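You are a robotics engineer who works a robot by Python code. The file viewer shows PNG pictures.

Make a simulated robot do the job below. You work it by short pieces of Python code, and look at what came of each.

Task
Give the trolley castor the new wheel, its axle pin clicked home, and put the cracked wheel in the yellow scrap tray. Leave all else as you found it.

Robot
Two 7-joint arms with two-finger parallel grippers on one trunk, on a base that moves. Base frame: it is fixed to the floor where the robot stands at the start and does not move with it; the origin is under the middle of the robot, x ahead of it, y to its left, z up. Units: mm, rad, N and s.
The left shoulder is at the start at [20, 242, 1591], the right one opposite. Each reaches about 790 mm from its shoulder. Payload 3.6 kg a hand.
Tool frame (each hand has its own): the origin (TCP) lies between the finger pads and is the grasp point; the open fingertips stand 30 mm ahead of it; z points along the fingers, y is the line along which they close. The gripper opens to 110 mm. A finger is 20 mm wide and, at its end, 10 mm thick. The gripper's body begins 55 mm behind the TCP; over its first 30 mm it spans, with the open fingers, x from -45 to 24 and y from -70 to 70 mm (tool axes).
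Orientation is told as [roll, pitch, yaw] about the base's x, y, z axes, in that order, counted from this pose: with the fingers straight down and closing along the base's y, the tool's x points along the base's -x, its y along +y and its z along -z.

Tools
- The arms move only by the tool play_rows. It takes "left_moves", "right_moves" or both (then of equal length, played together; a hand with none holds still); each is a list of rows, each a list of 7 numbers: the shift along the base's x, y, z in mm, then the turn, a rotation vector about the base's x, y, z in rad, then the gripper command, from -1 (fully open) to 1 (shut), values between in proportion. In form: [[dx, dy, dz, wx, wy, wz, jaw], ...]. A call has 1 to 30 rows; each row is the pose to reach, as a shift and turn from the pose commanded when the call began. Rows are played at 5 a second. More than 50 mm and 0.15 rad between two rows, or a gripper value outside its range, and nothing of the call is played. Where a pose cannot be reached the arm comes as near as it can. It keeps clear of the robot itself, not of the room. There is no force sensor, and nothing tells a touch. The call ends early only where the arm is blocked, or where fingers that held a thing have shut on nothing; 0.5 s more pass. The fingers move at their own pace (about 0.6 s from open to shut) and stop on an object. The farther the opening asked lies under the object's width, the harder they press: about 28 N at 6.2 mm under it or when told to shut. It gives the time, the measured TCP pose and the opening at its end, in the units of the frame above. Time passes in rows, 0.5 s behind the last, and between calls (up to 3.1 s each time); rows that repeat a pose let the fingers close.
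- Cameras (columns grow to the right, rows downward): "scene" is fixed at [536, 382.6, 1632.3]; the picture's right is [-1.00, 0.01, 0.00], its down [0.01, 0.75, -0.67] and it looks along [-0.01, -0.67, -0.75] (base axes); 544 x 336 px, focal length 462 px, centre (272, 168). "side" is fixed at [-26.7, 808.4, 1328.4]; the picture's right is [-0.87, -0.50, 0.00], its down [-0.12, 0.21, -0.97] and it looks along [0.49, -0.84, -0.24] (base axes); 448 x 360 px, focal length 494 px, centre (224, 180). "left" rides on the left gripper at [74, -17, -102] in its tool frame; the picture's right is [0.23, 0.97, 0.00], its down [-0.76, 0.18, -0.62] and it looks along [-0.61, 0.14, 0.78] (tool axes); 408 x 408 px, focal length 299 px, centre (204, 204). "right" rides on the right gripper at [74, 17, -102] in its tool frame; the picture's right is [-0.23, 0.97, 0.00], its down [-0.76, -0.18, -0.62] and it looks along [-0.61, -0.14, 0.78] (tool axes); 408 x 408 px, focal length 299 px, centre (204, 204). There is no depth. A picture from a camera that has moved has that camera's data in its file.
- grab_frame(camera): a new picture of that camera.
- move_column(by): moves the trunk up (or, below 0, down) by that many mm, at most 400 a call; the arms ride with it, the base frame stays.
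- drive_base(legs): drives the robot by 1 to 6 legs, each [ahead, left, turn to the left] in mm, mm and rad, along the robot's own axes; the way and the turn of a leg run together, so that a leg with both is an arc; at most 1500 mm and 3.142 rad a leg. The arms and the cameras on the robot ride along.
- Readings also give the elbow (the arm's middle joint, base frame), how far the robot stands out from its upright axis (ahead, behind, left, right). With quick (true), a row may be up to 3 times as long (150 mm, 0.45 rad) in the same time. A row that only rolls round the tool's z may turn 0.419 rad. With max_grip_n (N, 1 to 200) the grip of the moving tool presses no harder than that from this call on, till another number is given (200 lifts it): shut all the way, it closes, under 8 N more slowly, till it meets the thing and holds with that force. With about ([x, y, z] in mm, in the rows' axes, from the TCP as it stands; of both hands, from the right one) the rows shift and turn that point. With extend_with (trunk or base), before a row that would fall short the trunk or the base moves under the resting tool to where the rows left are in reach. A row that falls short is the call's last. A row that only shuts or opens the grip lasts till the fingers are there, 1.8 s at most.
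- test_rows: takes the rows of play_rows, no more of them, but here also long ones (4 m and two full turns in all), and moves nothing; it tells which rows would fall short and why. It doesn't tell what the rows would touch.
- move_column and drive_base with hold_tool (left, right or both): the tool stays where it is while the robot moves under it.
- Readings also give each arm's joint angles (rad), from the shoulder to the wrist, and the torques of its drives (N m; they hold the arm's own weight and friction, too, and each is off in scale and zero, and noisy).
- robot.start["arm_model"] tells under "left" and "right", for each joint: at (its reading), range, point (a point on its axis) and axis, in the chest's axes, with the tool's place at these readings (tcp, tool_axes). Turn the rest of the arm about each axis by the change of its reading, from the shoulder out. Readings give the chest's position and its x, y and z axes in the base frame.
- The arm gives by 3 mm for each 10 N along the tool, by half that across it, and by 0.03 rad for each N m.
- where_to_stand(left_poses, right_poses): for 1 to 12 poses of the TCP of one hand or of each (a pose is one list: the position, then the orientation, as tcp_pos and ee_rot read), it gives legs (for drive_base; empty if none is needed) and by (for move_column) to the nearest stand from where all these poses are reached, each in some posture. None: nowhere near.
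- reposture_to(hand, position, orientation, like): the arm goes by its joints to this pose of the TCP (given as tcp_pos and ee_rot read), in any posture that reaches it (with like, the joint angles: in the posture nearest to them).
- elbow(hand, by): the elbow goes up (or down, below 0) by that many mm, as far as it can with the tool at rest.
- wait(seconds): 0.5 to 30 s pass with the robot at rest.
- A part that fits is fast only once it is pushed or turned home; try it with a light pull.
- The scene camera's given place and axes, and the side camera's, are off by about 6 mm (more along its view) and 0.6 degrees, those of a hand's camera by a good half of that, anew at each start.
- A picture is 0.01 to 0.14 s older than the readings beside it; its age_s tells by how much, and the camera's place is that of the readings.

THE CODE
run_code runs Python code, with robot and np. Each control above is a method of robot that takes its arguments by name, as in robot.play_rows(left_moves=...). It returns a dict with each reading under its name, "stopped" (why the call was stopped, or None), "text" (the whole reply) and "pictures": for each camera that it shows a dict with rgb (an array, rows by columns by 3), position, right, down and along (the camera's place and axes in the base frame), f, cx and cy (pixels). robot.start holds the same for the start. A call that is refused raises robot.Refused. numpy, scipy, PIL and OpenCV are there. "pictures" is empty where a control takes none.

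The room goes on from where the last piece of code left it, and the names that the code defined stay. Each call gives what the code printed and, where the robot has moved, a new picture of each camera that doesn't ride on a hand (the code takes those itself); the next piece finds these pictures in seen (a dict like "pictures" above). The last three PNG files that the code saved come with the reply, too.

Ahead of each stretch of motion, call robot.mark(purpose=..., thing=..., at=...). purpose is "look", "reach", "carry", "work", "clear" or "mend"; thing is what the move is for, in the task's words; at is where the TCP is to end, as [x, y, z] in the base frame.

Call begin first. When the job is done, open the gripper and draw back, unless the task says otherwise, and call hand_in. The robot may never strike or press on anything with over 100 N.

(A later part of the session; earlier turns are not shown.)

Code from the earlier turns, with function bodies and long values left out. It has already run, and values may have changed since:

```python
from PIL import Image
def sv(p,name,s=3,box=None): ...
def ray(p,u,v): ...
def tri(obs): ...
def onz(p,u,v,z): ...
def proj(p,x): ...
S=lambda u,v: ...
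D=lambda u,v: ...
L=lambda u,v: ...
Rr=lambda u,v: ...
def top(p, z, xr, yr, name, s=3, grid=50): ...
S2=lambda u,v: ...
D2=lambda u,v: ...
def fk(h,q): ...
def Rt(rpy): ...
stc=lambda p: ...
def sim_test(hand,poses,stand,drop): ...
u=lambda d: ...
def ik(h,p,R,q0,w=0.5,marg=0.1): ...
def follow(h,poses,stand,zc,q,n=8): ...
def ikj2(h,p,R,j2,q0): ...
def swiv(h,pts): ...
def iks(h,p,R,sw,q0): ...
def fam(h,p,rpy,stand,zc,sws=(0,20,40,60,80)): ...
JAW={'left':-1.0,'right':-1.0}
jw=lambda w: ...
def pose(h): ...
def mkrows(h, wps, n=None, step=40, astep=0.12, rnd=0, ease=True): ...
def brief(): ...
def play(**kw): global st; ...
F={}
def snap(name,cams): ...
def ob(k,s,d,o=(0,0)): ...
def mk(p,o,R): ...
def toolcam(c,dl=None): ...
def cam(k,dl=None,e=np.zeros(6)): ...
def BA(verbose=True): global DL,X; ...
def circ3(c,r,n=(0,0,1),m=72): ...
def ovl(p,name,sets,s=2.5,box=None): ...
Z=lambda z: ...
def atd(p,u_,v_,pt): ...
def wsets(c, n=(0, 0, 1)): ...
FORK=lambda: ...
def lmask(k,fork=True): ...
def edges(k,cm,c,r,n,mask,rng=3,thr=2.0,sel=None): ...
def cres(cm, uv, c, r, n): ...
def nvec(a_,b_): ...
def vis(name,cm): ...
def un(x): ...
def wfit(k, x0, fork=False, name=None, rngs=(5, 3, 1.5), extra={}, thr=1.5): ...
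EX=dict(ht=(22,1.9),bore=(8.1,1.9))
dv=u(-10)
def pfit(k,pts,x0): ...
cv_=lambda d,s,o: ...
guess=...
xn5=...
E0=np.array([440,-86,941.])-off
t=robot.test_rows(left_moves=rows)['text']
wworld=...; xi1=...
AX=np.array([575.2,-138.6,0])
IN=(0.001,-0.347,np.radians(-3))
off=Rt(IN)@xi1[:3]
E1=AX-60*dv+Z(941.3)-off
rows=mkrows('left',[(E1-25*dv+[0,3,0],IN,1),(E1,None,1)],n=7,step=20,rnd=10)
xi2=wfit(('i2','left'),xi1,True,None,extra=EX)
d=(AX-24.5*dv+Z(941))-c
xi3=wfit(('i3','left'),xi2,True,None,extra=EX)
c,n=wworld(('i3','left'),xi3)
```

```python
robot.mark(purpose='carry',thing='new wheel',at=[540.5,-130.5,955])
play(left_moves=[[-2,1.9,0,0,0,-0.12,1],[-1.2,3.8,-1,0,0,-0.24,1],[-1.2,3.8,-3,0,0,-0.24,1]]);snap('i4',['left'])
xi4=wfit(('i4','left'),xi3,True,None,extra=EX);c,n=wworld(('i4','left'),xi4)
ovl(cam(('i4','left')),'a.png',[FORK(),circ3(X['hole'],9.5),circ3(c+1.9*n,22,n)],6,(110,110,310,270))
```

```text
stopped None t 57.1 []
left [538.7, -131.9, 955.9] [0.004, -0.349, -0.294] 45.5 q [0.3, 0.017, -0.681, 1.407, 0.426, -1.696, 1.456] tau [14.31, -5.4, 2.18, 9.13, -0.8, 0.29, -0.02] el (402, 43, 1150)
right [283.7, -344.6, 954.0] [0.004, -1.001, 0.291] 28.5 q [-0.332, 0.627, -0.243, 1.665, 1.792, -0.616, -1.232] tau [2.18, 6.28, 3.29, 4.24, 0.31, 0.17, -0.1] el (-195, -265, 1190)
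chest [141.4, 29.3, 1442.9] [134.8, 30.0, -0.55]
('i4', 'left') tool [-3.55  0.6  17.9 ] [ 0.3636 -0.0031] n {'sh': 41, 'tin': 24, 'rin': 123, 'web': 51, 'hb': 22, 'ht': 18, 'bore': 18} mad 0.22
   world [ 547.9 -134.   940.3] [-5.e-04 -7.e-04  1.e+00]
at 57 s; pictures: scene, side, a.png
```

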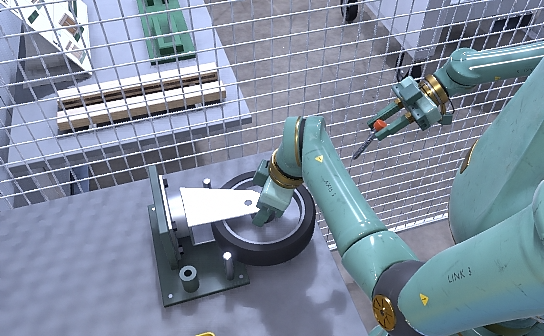

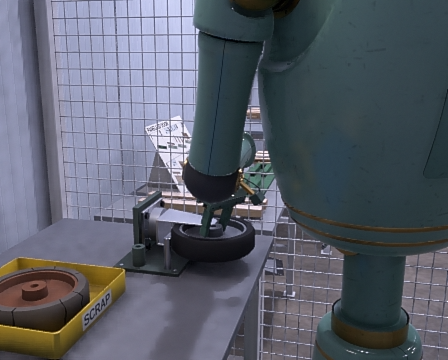

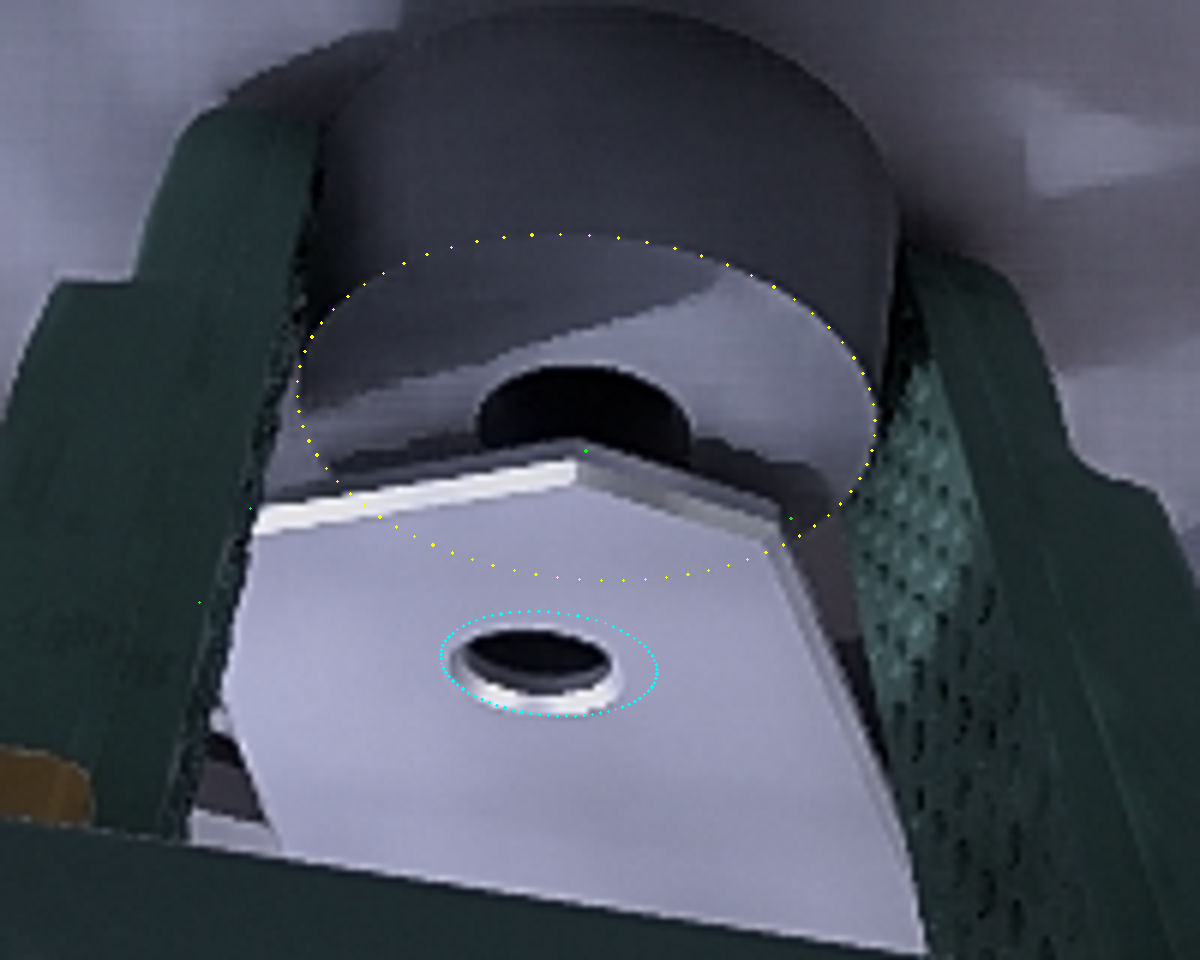

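```python
robot.mark(purpose='clear',thing='new wheel',at=[530,-130,985])
play(left_moves=[[0,0,-1.5,0,0,0,1],[0,0,-1.5,0,0,0,jw(64)]]);snap('i5',['left'])
xi5=wfit(('i5','left'),xi4,True,'a.png',rngs=(6,4,2,1.5),extra=EX);c,n=wworld(('i5','left'),xi5)
```

```text
stopped None t 57.7 []
left [538.6, -132.0, 955.4] [0.005, -0.351, -0.292] 64.5 q [0.3, 0.016, -0.681, 1.401, 0.421, -1.691, 1.454] tau [10.48, -3.99, 1.55, 4.69, -0.1, 0.58, -0.02] el (398, 45, 1149)
right [282.8, -343.3, 953.2] [0.003, -1.005, 0.292] 28.5 q [-0.332, 0.625, -0.243, 1.663, 1.792, -0.618, -1.232] tau [2.23, 6.38, 3.25, 4.48, 0.34, 0.12, -0.11] el (-195, -265, 1190)
chest [139.2, 29.5, 1443.2] [134.7, 30.0, -0.55]
('i5', 'left') tool [-2.56  0.65 17.09] [ 0.3371 -0.0039] n {'sh': 32, 'tin': 24, 'rin': 112, 'web': 49, 'hb': 25, 'ht': 41, 'bore': 20} mad 0.23
   world [ 546.7 -133.7  940.2] [-0.0251  0.0064  0.9997]
at 58 s; pictures: scene, side, a.png
```

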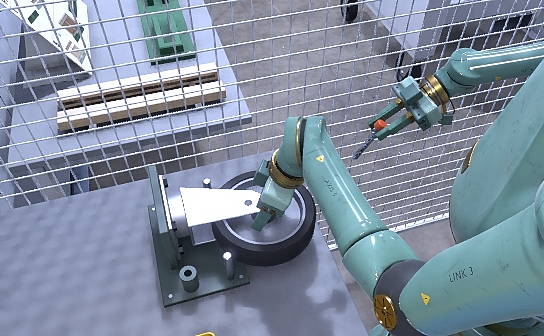

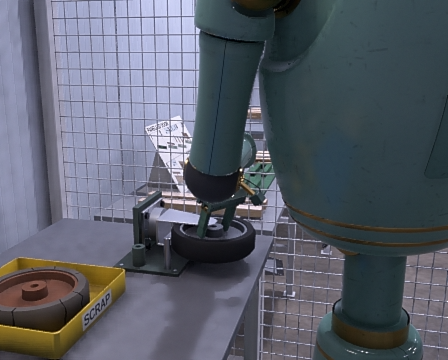

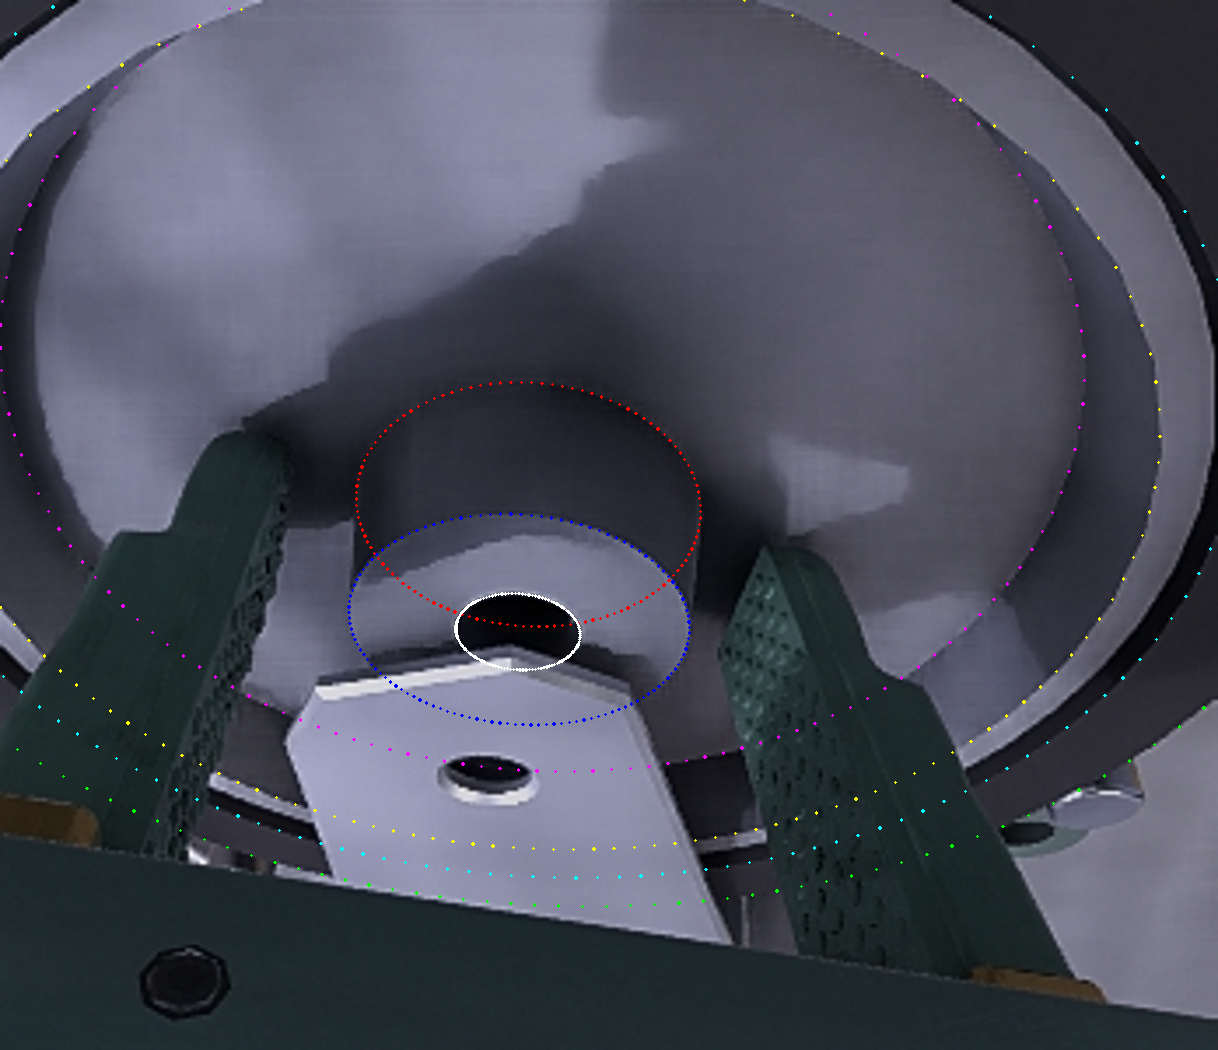

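```python
PU=(0,-0.35,np.radians(-10));p0=pose('left')[0];B0=AX-(30+118+10)*dv
rows=mkrows('left',[(p0+[-14,4,34],None,jw(64)),(B0+5*dv+Z(987),PU,jw(40)),(B0+Z(936),None,None)],step=30,rnd=14)
t=robot.test_rows(left_moves=rows)['text'];print(len(rows),t,np.round(rows,2)[:,[0,1,2,6]])
if t.startswith('every'):
    robot.mark(purpose='reach',thing='new wheel',at=list(B0+Z(936)))
    play(left_moves=rows);snap('j1',['left','right','scene'])
    k=('j1','left');xj1=wfit(k,guess(k,(545,-133.5,939.8),(-.048,.01,1)),True,'a.png',rngs=(5,3,2,1.5),extra=EX)
    sv(F['j1','right'],'c.png',6,(230,60,408,200))
```

```text
9 every row is in reach [[-3.4900e+00  1.0000e+00  8.4700e+00 -1.6000e-01]
 [-1.1430e+01  3.1700e+00  2.5910e+01 -1.6000e-01]
 [-3.2080e+01  6.8800e+00  3.3570e+01 -8.0000e-02]
 [-5.8080e+01  1.1030e+01  3.2940e+01  3.0000e-02]
 [-8.4070e+01  1.5180e+01  3.2320e+01  1.4000e-01]
 [-1.0836e+02  1.9060e+01  2.9830e+01  2.5000e-01]
 [-1.1622e+02  2.0350e+01  9.4300e+00  2.7000e-01]
 [-1.1811e+02  2.0680e+01 -1.0230e+01  2.7000e-01]
 [-1.1900e+02  2.0840e+01 -1.9400e+01  2.7000e-01]]
stopped None t 59.9 []
left [418.6, -108.8, 933.8] [-0.005, -0.348, -0.17] 41.8 q [0.056, -0.012, -0.824, 1.567, 0.253, -1.78, 1.765] tau [5.82, -4.81, 0.59, 6.07, -0.17, -0.01, -0.09] el (339, 93, 1133)
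right [282.9, -343.4, 953.4] [0.003, -1.005, 0.292] 28.5 q [-0.332, 0.627, -0.243, 1.667, 1.791, -0.616, -1.23] tau [2.28, 6.18, 3.32, 4.54, 0.35, 0.15, -0.1] el (-195, -265, 1190)
chest [139.4, 29.4, 1442.8] [134.7, 30.0, -0.55]
('j1', 'left') tool [-122.69   10.43   37.29] [0.3119 0.0766] n {'sh': 23, 'tin': 25, 'rin': 26, 'web': 0, 'hb': 0, 'ht': 0, 'bore': 0} mad 0.03
   world [ 546.6 -120.4  940.5] [-0.0566 -0.0595  0.9966]
at 60 s; pictures: scene, side, a.png, c.png
```

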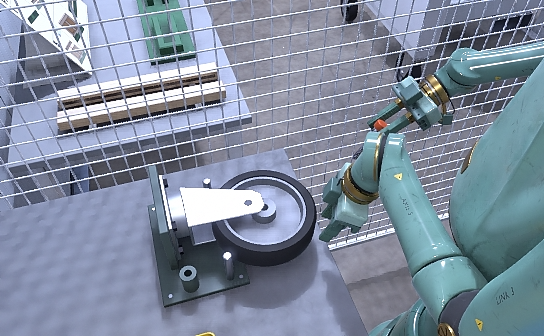

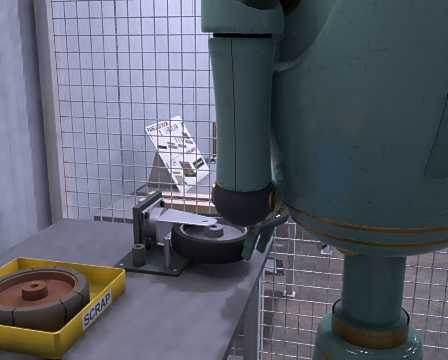

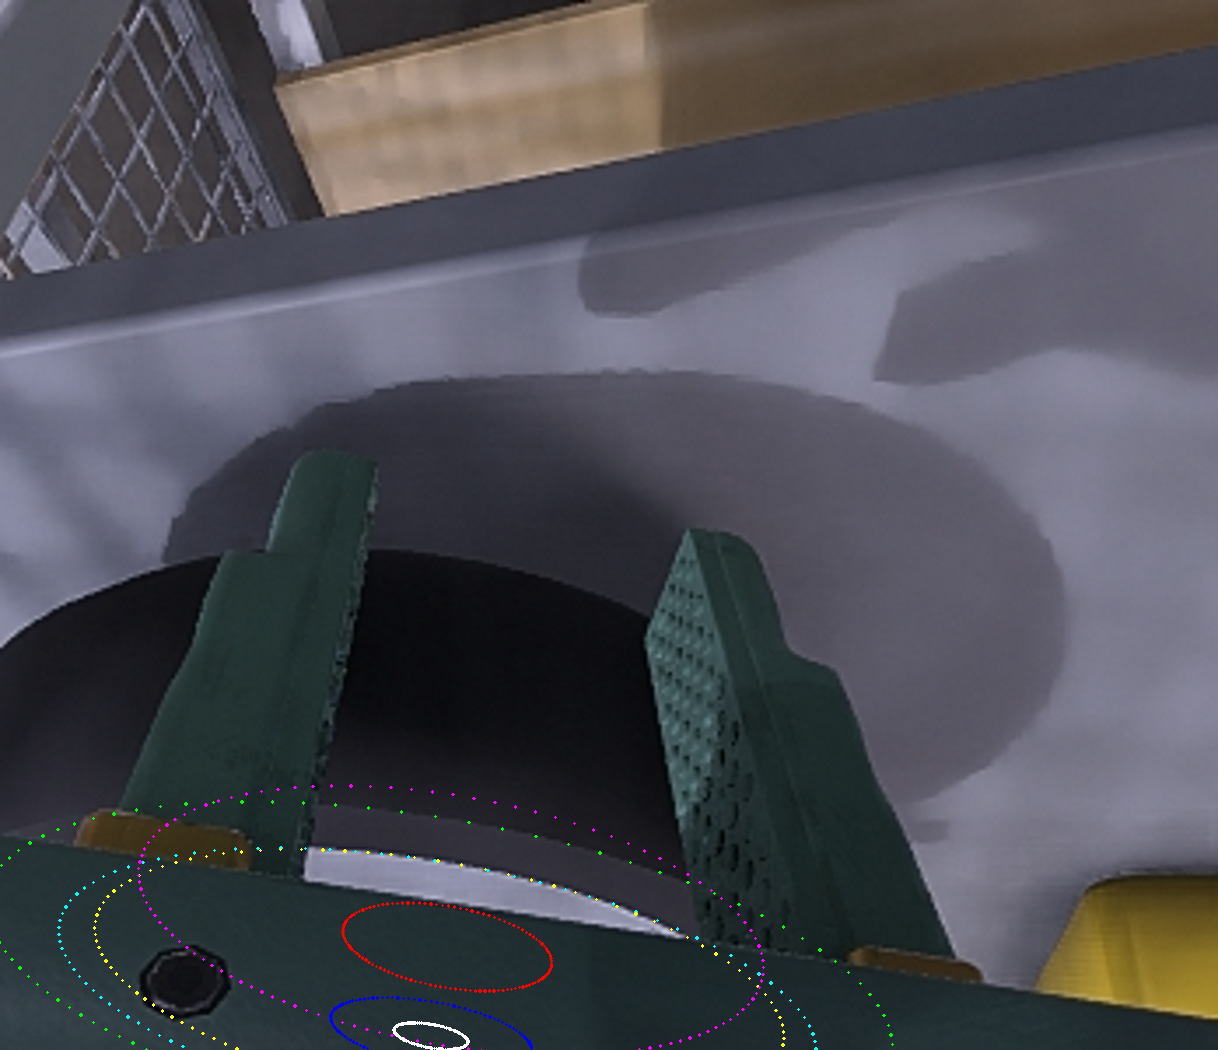

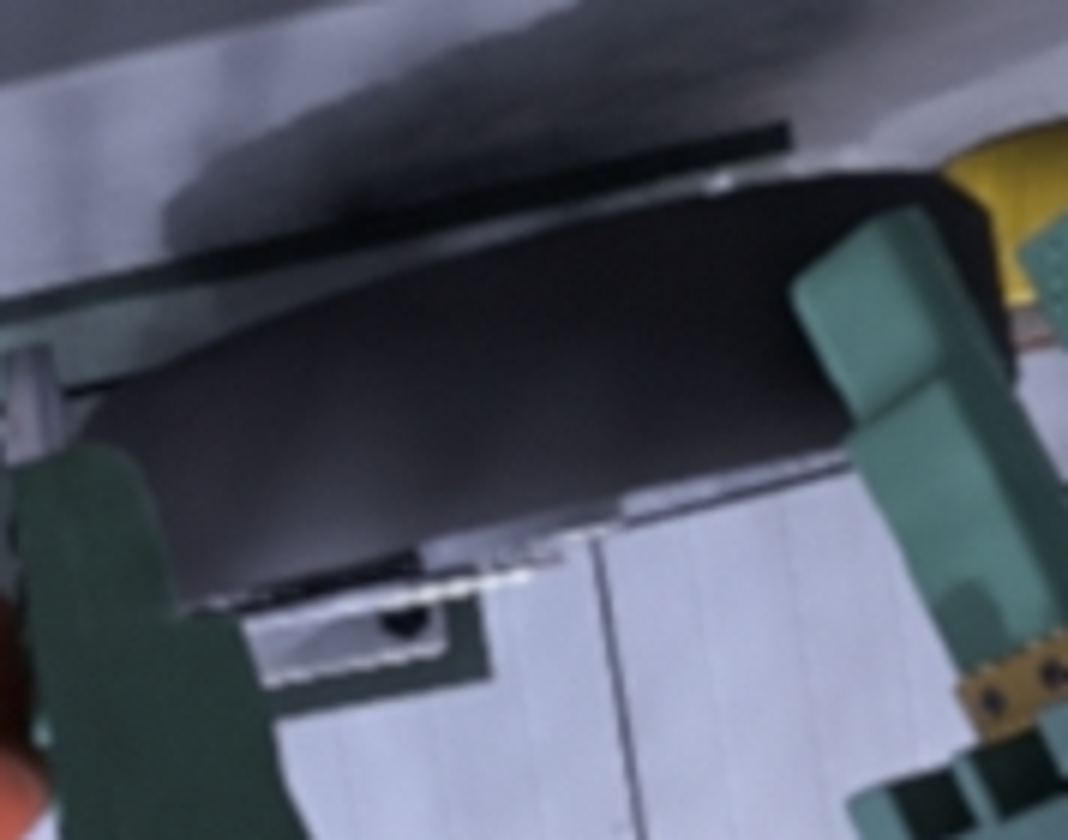

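```python
p0=pose('left')[0];PE=AX-116.5*dv
robot.mark(purpose='work',thing='new wheel',at=list(PE+Z(938.5)))
rows=[list(PE-b*dv+Z(z)-p0)+[0,0,0,JAW['left']] for b,z in[(37,933.8),(31,934),(25,936),(18,938),(11,938.5),(5,938.5),(1.5,938.5),(0,938.5)]]
play(left_moves=rows);snap('j2',['left','right','scene','side'])
sets=[circ3(AX+Z(940),94),circ3(AX+Z(940),80),circ3(AX+Z(937),74),circ3(X['hole'],8)]
ovl(cam(('j2','scene')),'a.png',sets,9,(185,160,315,275));ovl(cam(('r5','scene')),'b.png',sets,9,(185,160,315,275))
sv(F['j2','right'],'c.png',8,(230,70,400,200))
```

```text
stopped None t 61.8 []
left [457.7, -118.5, 938.9] [-0.004, -0.346, -0.175] 39.2 q [0.148, -0.007, -0.782, 1.504, 0.321, -1.766, 1.714] tau [11.35, -3.79, 3.18, 6.04, -1.41, -0.11, -0.05] el (362, 72, 1135)
right [282.9, -343.2, 953.1] [0.003, -1.005, 0.292] 28.5 q [-0.33, 0.625, -0.243, 1.663, 1.791, -0.618, -1.232] tau [2.52, 6.06, 3.28, 4.55, 0.32, 0.15, -0.06] el (-195, -265, 1190)
chest [138.7, 29.6, 1443.1] [134.7, 30.0, -0.55]
at 62 s; pictures: scene, side, a.png, b.png, c.png
```

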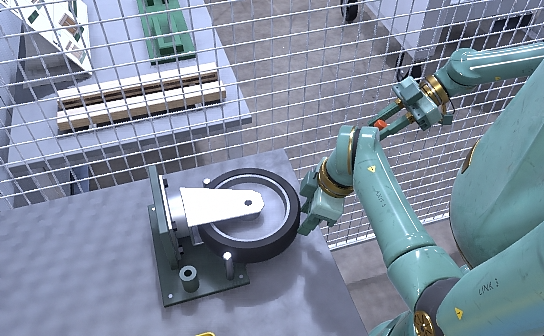

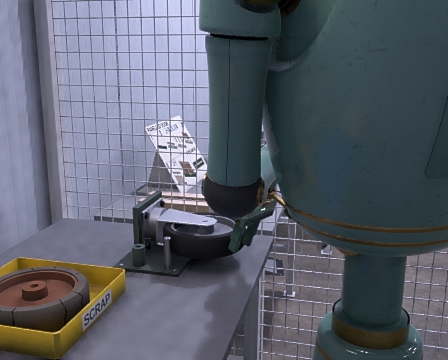

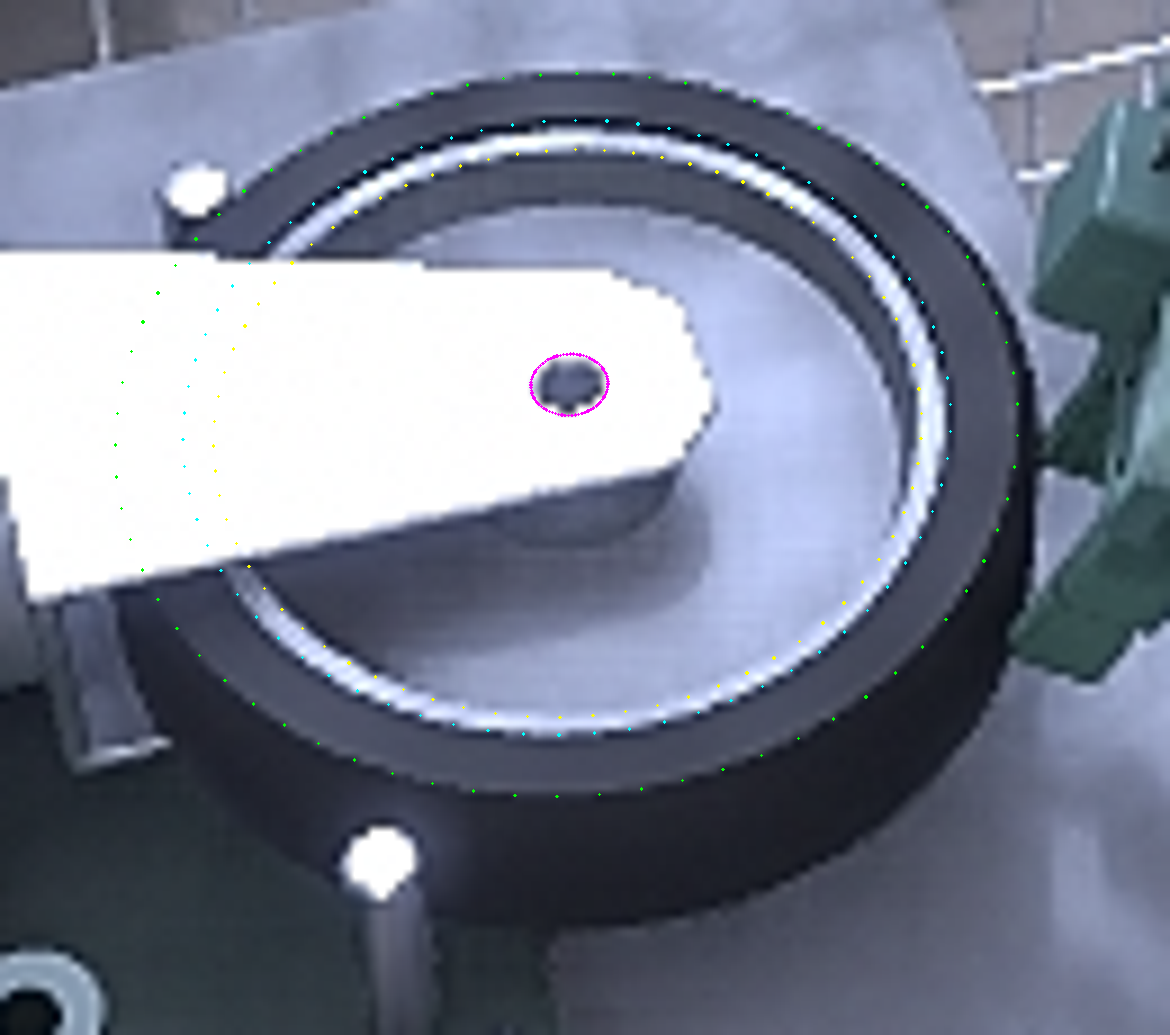

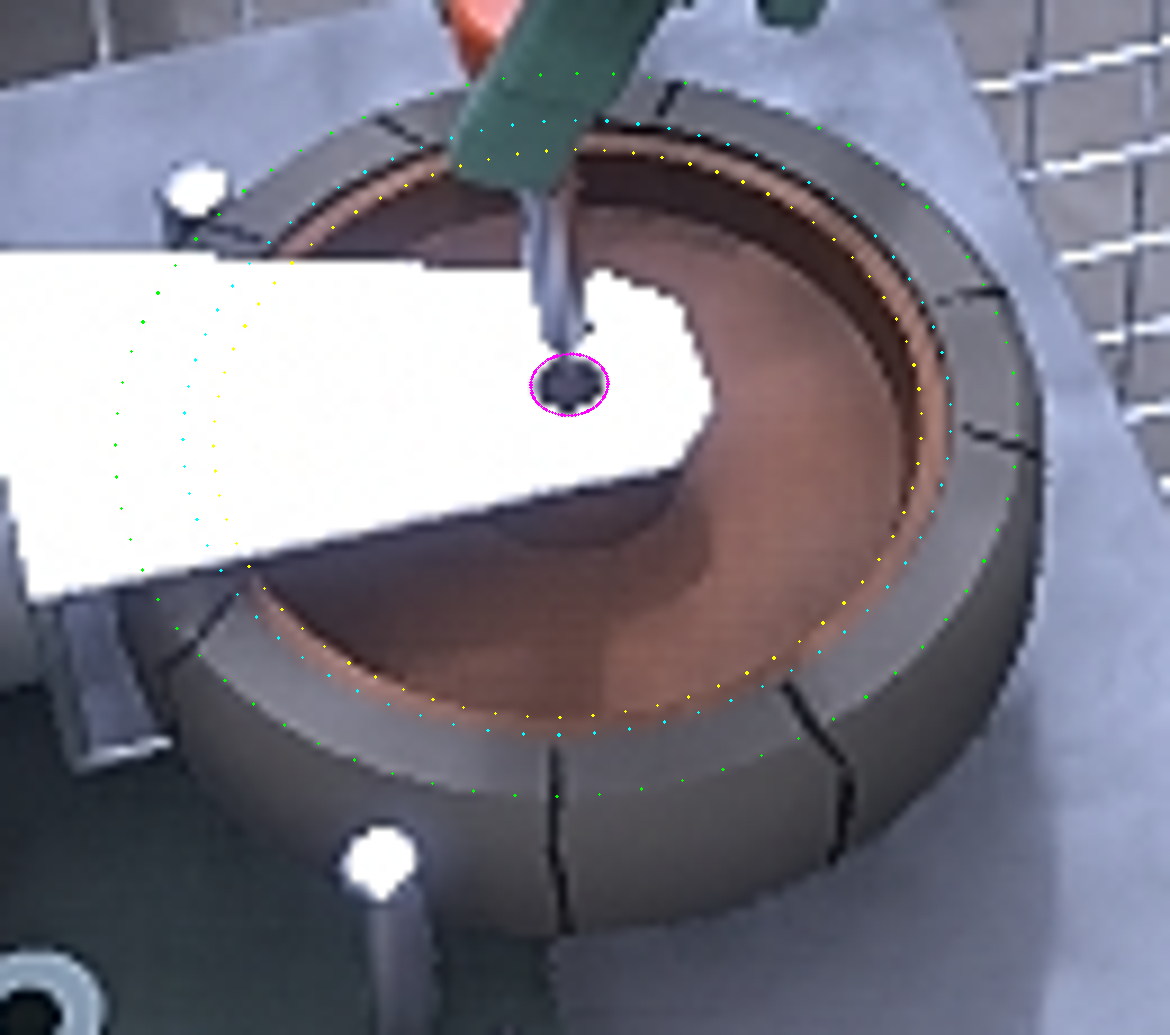

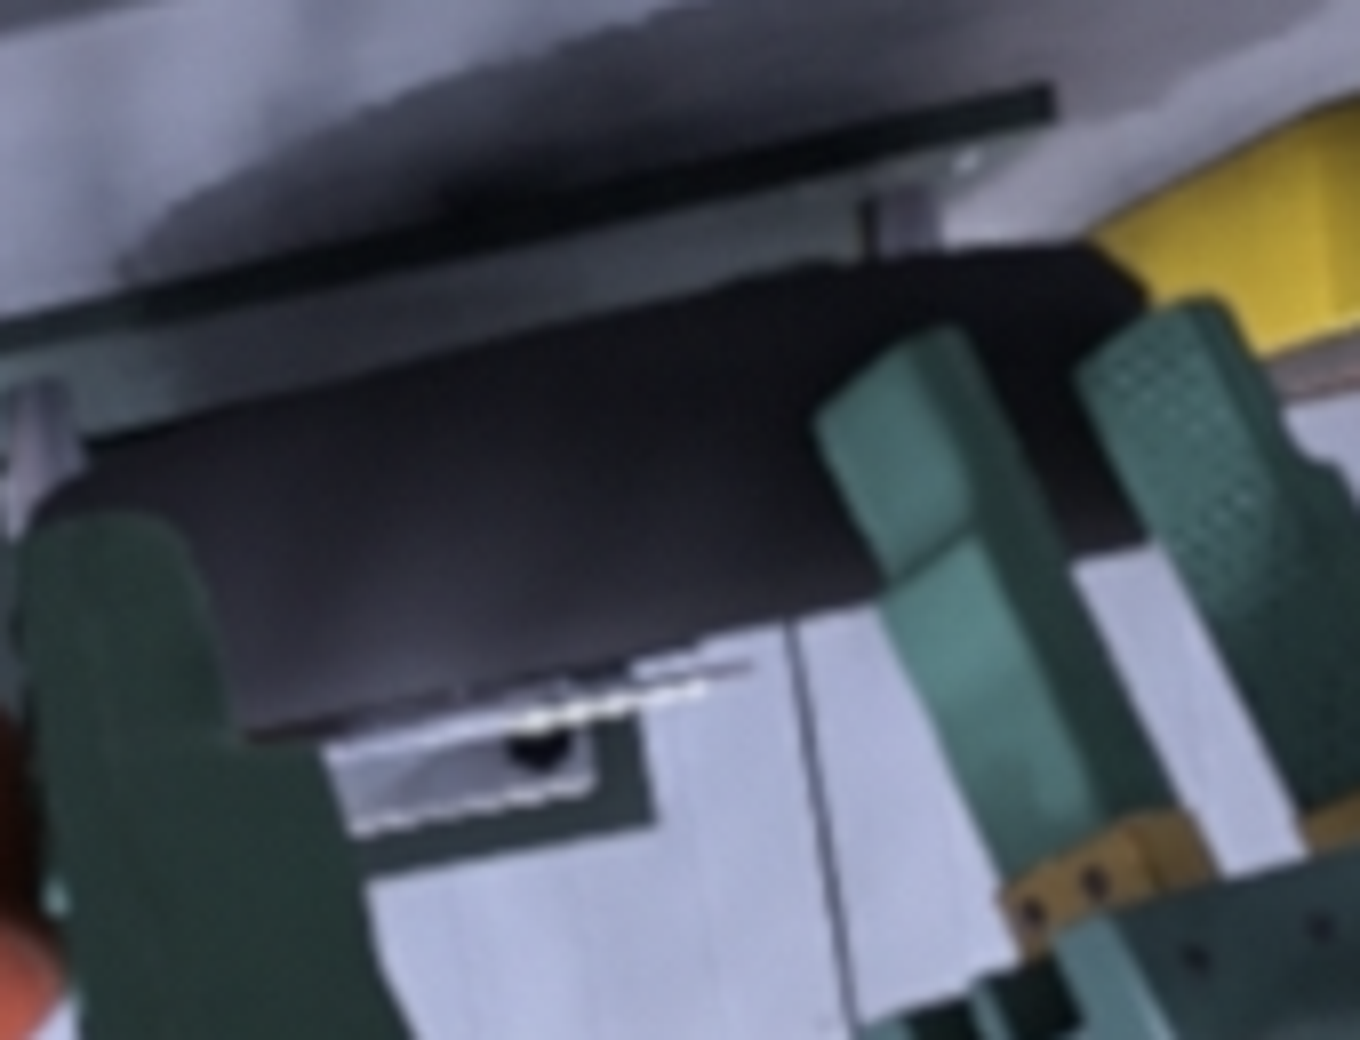

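```python
p0=pose('left')[0]
lr=mkrows('left',[(p0-22*dv+Z(2),None,None),((455,-20,1000),None,None),((590,150,1025),(0,-0.3,-0.2),-1)],n=12,rnd=12);lr+=[lr[-1]]*5
rr=mkrows('right',[((320,-320,1040),(0,-0.75,0.22),1),((450,-235,1085),(0,-0.48,0.14),1),((572,-139,1072),(-0.003,-0.402,0.103),1)],n=17,rnd=25,astep=0.06)
t=robot.test_rows(left_moves=lr,right_moves=rr)['text'];print(t,[round(float(np.linalg.norm(p0+a_[:3]-pose('right')[0]-b_[:3]))) for a_,b_ in zip(lr,rr)],np.round(lr[:4])[:,:3],np.linalg.norm(np.diff(rr,axis=0)[:,:3],axis=1).max())
if t.startswith('every'):
    robot.mark(purpose='carry',thing='axle pin',at=[572,-139,1072])
    play(left_moves=lr,right_moves=rr);snap('k1',['right','scene','side'])
    sv(F['k1','right'],'a.png',4,(60,0,350,260));sv(F['k1','side'],'b.png',9,(150,160,260,270));sv(F['k1','scene'],'c.png',9,(185,160,315,275))
```

```text
every row is in reach [277, 280, 301, 321, 344, 368, 382, 392, 402, 412, 415, 401, 373, 346, 320, 301, 293] [[-12.   2.   1.]
 [-19.  17.  10.]
 [-13.  46.  28.]
 [ -7.  75.  47.]] 34.24465581283787
stopped None t 65.6 []
left [593.9, 149.1, 1023.1] [-0.002, -0.301, -0.197] 109.8 q [-0.168, 0.642, -0.175, 2.079, 0.941, -1.803, 1.337] tau [5.06, 5.86, 4.47, 4.87, -0.13, 0.19, -0.05] el (460, 272, 1191)
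right [571.0, -138.8, 1071.7] [-0.002, -0.399, 0.106] 28.5 q [0.546, -0.199, -0.733, 1.337, 0.714, -1.761, 0.679] tau [8.38, -5.53, 1.7, 5.15, -0.02, 0.22, -0.13] el (153, -262, 1196)
chest [140.6, 28.4, 1443.4] [134.7, 30.0, -0.55]
at 66 s; pictures: scene, side, a.png, b.png, c.png
```

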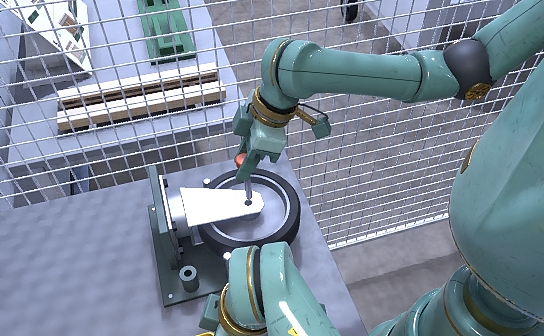

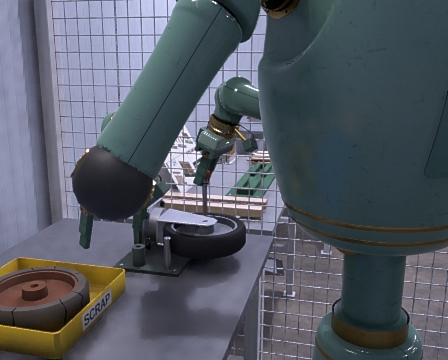

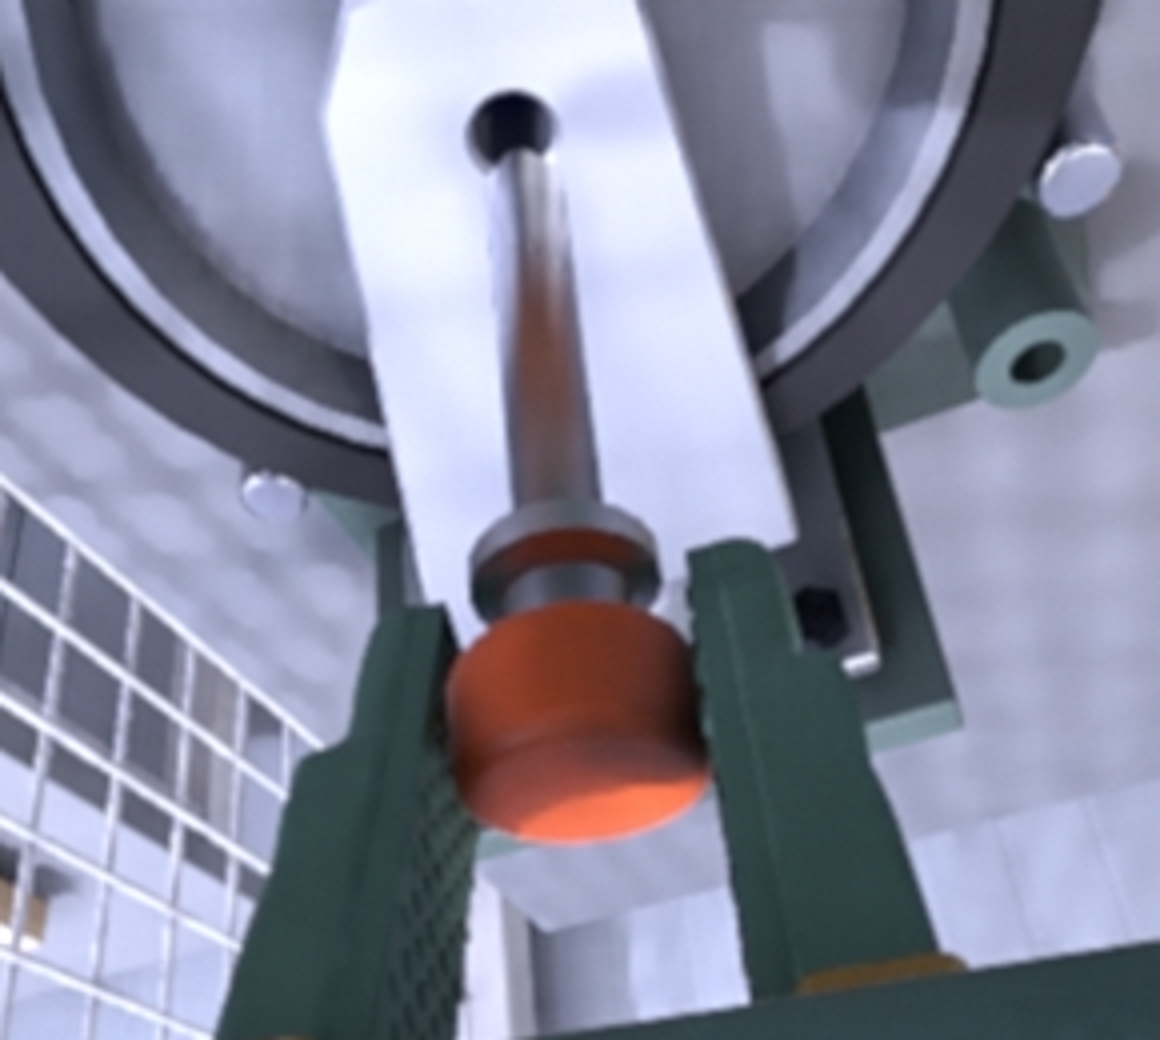

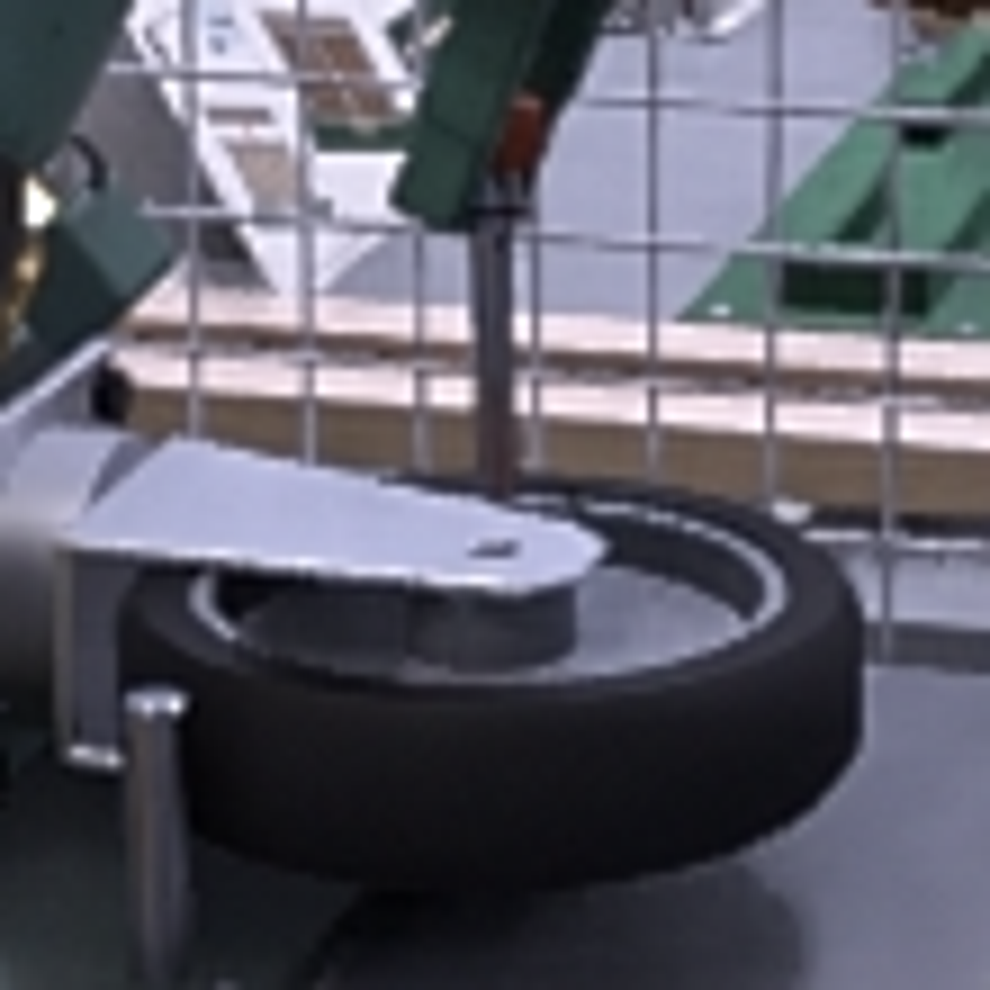

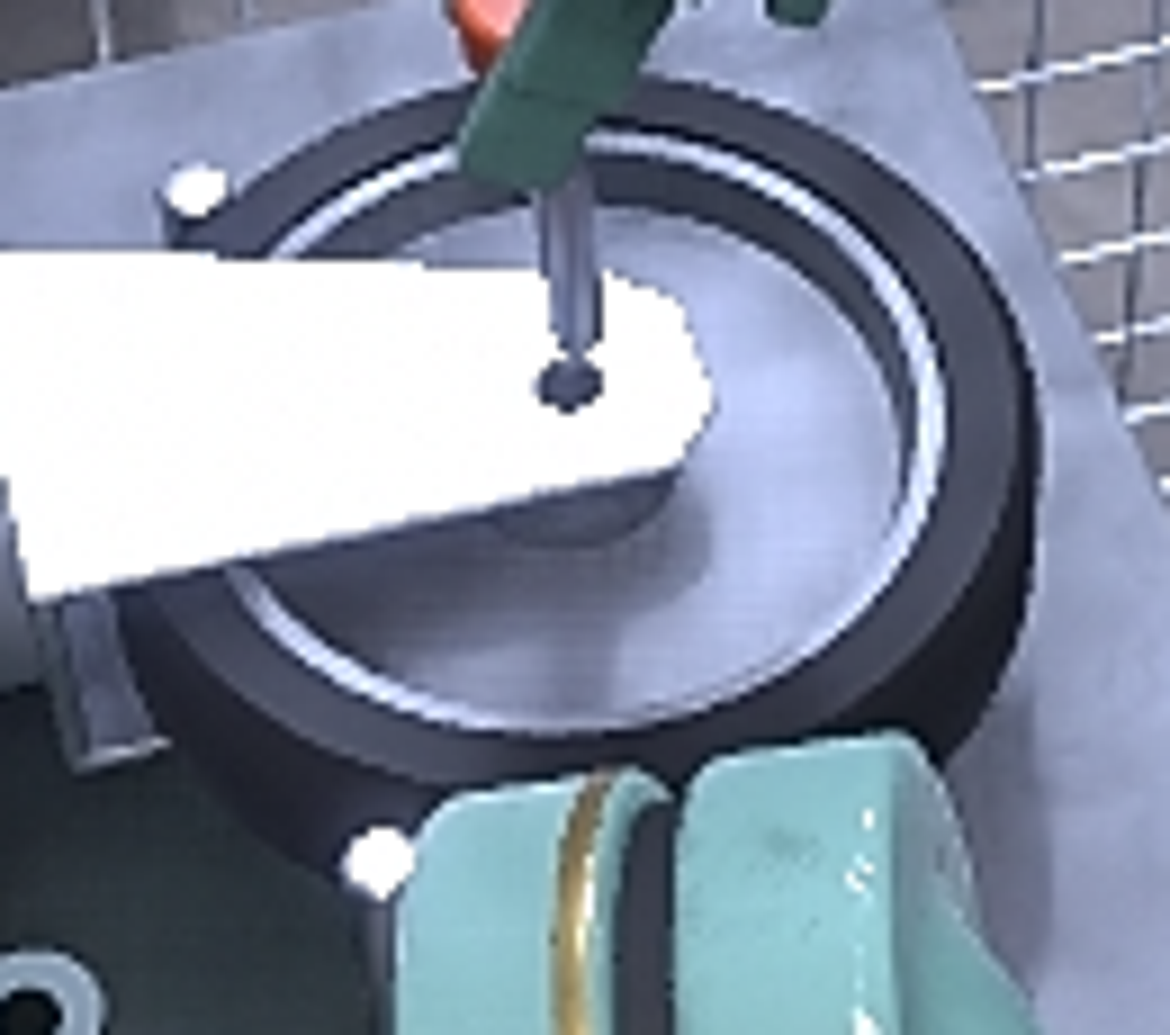

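```python
robot.mark(purpose='work',thing='axle pin',at=[572,-139,982])
play(right_moves=[[1.1,-0.4,-z,0,0,0,1] for z in(4,10,15,20,26,32)]);snap('k2',['right'])
sv(F['k2','right'],'a.png',4,(60,0,350,260))
```

```text
stopped None t 67.2 []
left [593.9, 149.2, 1023.1] [-0.002, -0.301, -0.197] 109.8 q [-0.168, 0.642, -0.175, 2.079, 0.941, -1.803, 1.337] tau [5.22, 5.65, 4.49, 4.83, -0.16, 0.2, -0.03] el (460, 272, 1191)
right [573.5, -139.1, 1039.8] [0.0, -0.399, 0.106] 28.5 q [0.548, -0.187, -0.763, 1.239, 0.67, -1.618, 0.627] tau [8.46, -5.57, 1.4, 5.17, -0.1, 0.23, -0.06] el (144, -266, 1190)
chest [140.7, 28.4, 1443.4] [134.7, 30.0, -0.55]
at 67 s; pictures: scene, side, a.png
```

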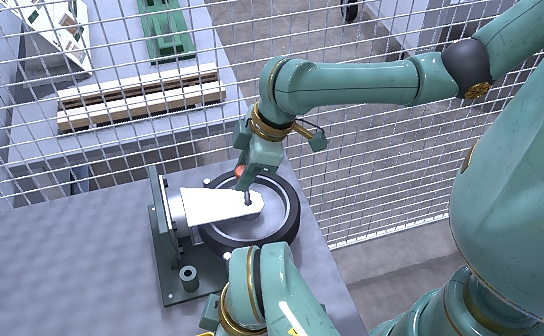

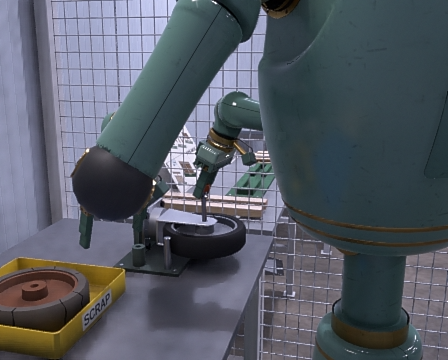

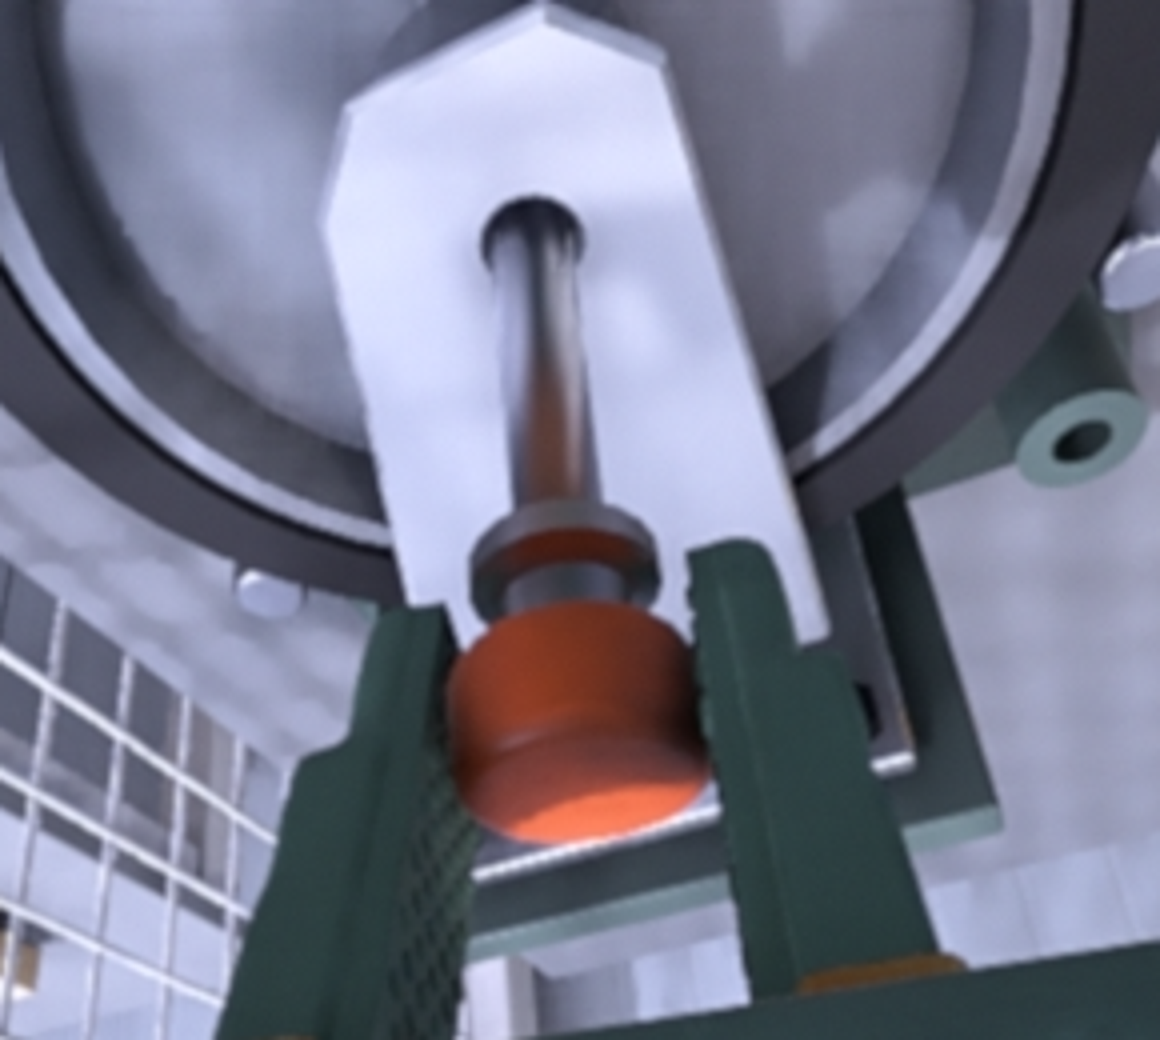

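```python
play(right_moves=[[-0.8,0,-z,0,0,0,1] for z in(6,17,28,36,42,47,52,57,61,64)]);snap('k3',['right','side'])
def pair(k1,k2,name,box=(140,70,270,230),s=6):
    ims=[Image.fromarray(np.array(F[k]['rgb']).astype(np.uint8)).crop(box) for k in(k1,k2)];w,h=ims[0].size
    o=Image.new('RGB',(2*w*s,h*s));[o.paste(im.resize((w*s,h*s),Image.BICUBIC),(i*w*s,0)) for i,im in enumerate(ims)];o.save(name)
pair(('r4','right'),('k3','right'),'a.png')
```

```text
stopped None t 69.5 []
left [592.5, 148.4, 1023.6] [-0.002, -0.303, -0.197] 109.8 q [-0.168, 0.642, -0.175, 2.079, 0.939, -1.801, 1.337] tau [5.1, 5.41, 4.38, 4.68, -0.17, 0.25, -0.07] el (460, 272, 1191)
right [570.8, -139.3, 982.5] [-0.003, -0.4, 0.108] 28.5 q [0.546, -0.187, -0.82, 1.045, 0.588, -1.361, 0.541] tau [6.06, -2.38, 1.53, 2.19, -0.18, 0.23, -0.03] el (150, -266, 1193)
chest [137.5, 29.7, 1442.5] [134.6, 30.0, -0.55]
at 69 s; pictures: scene, side, a.png
```

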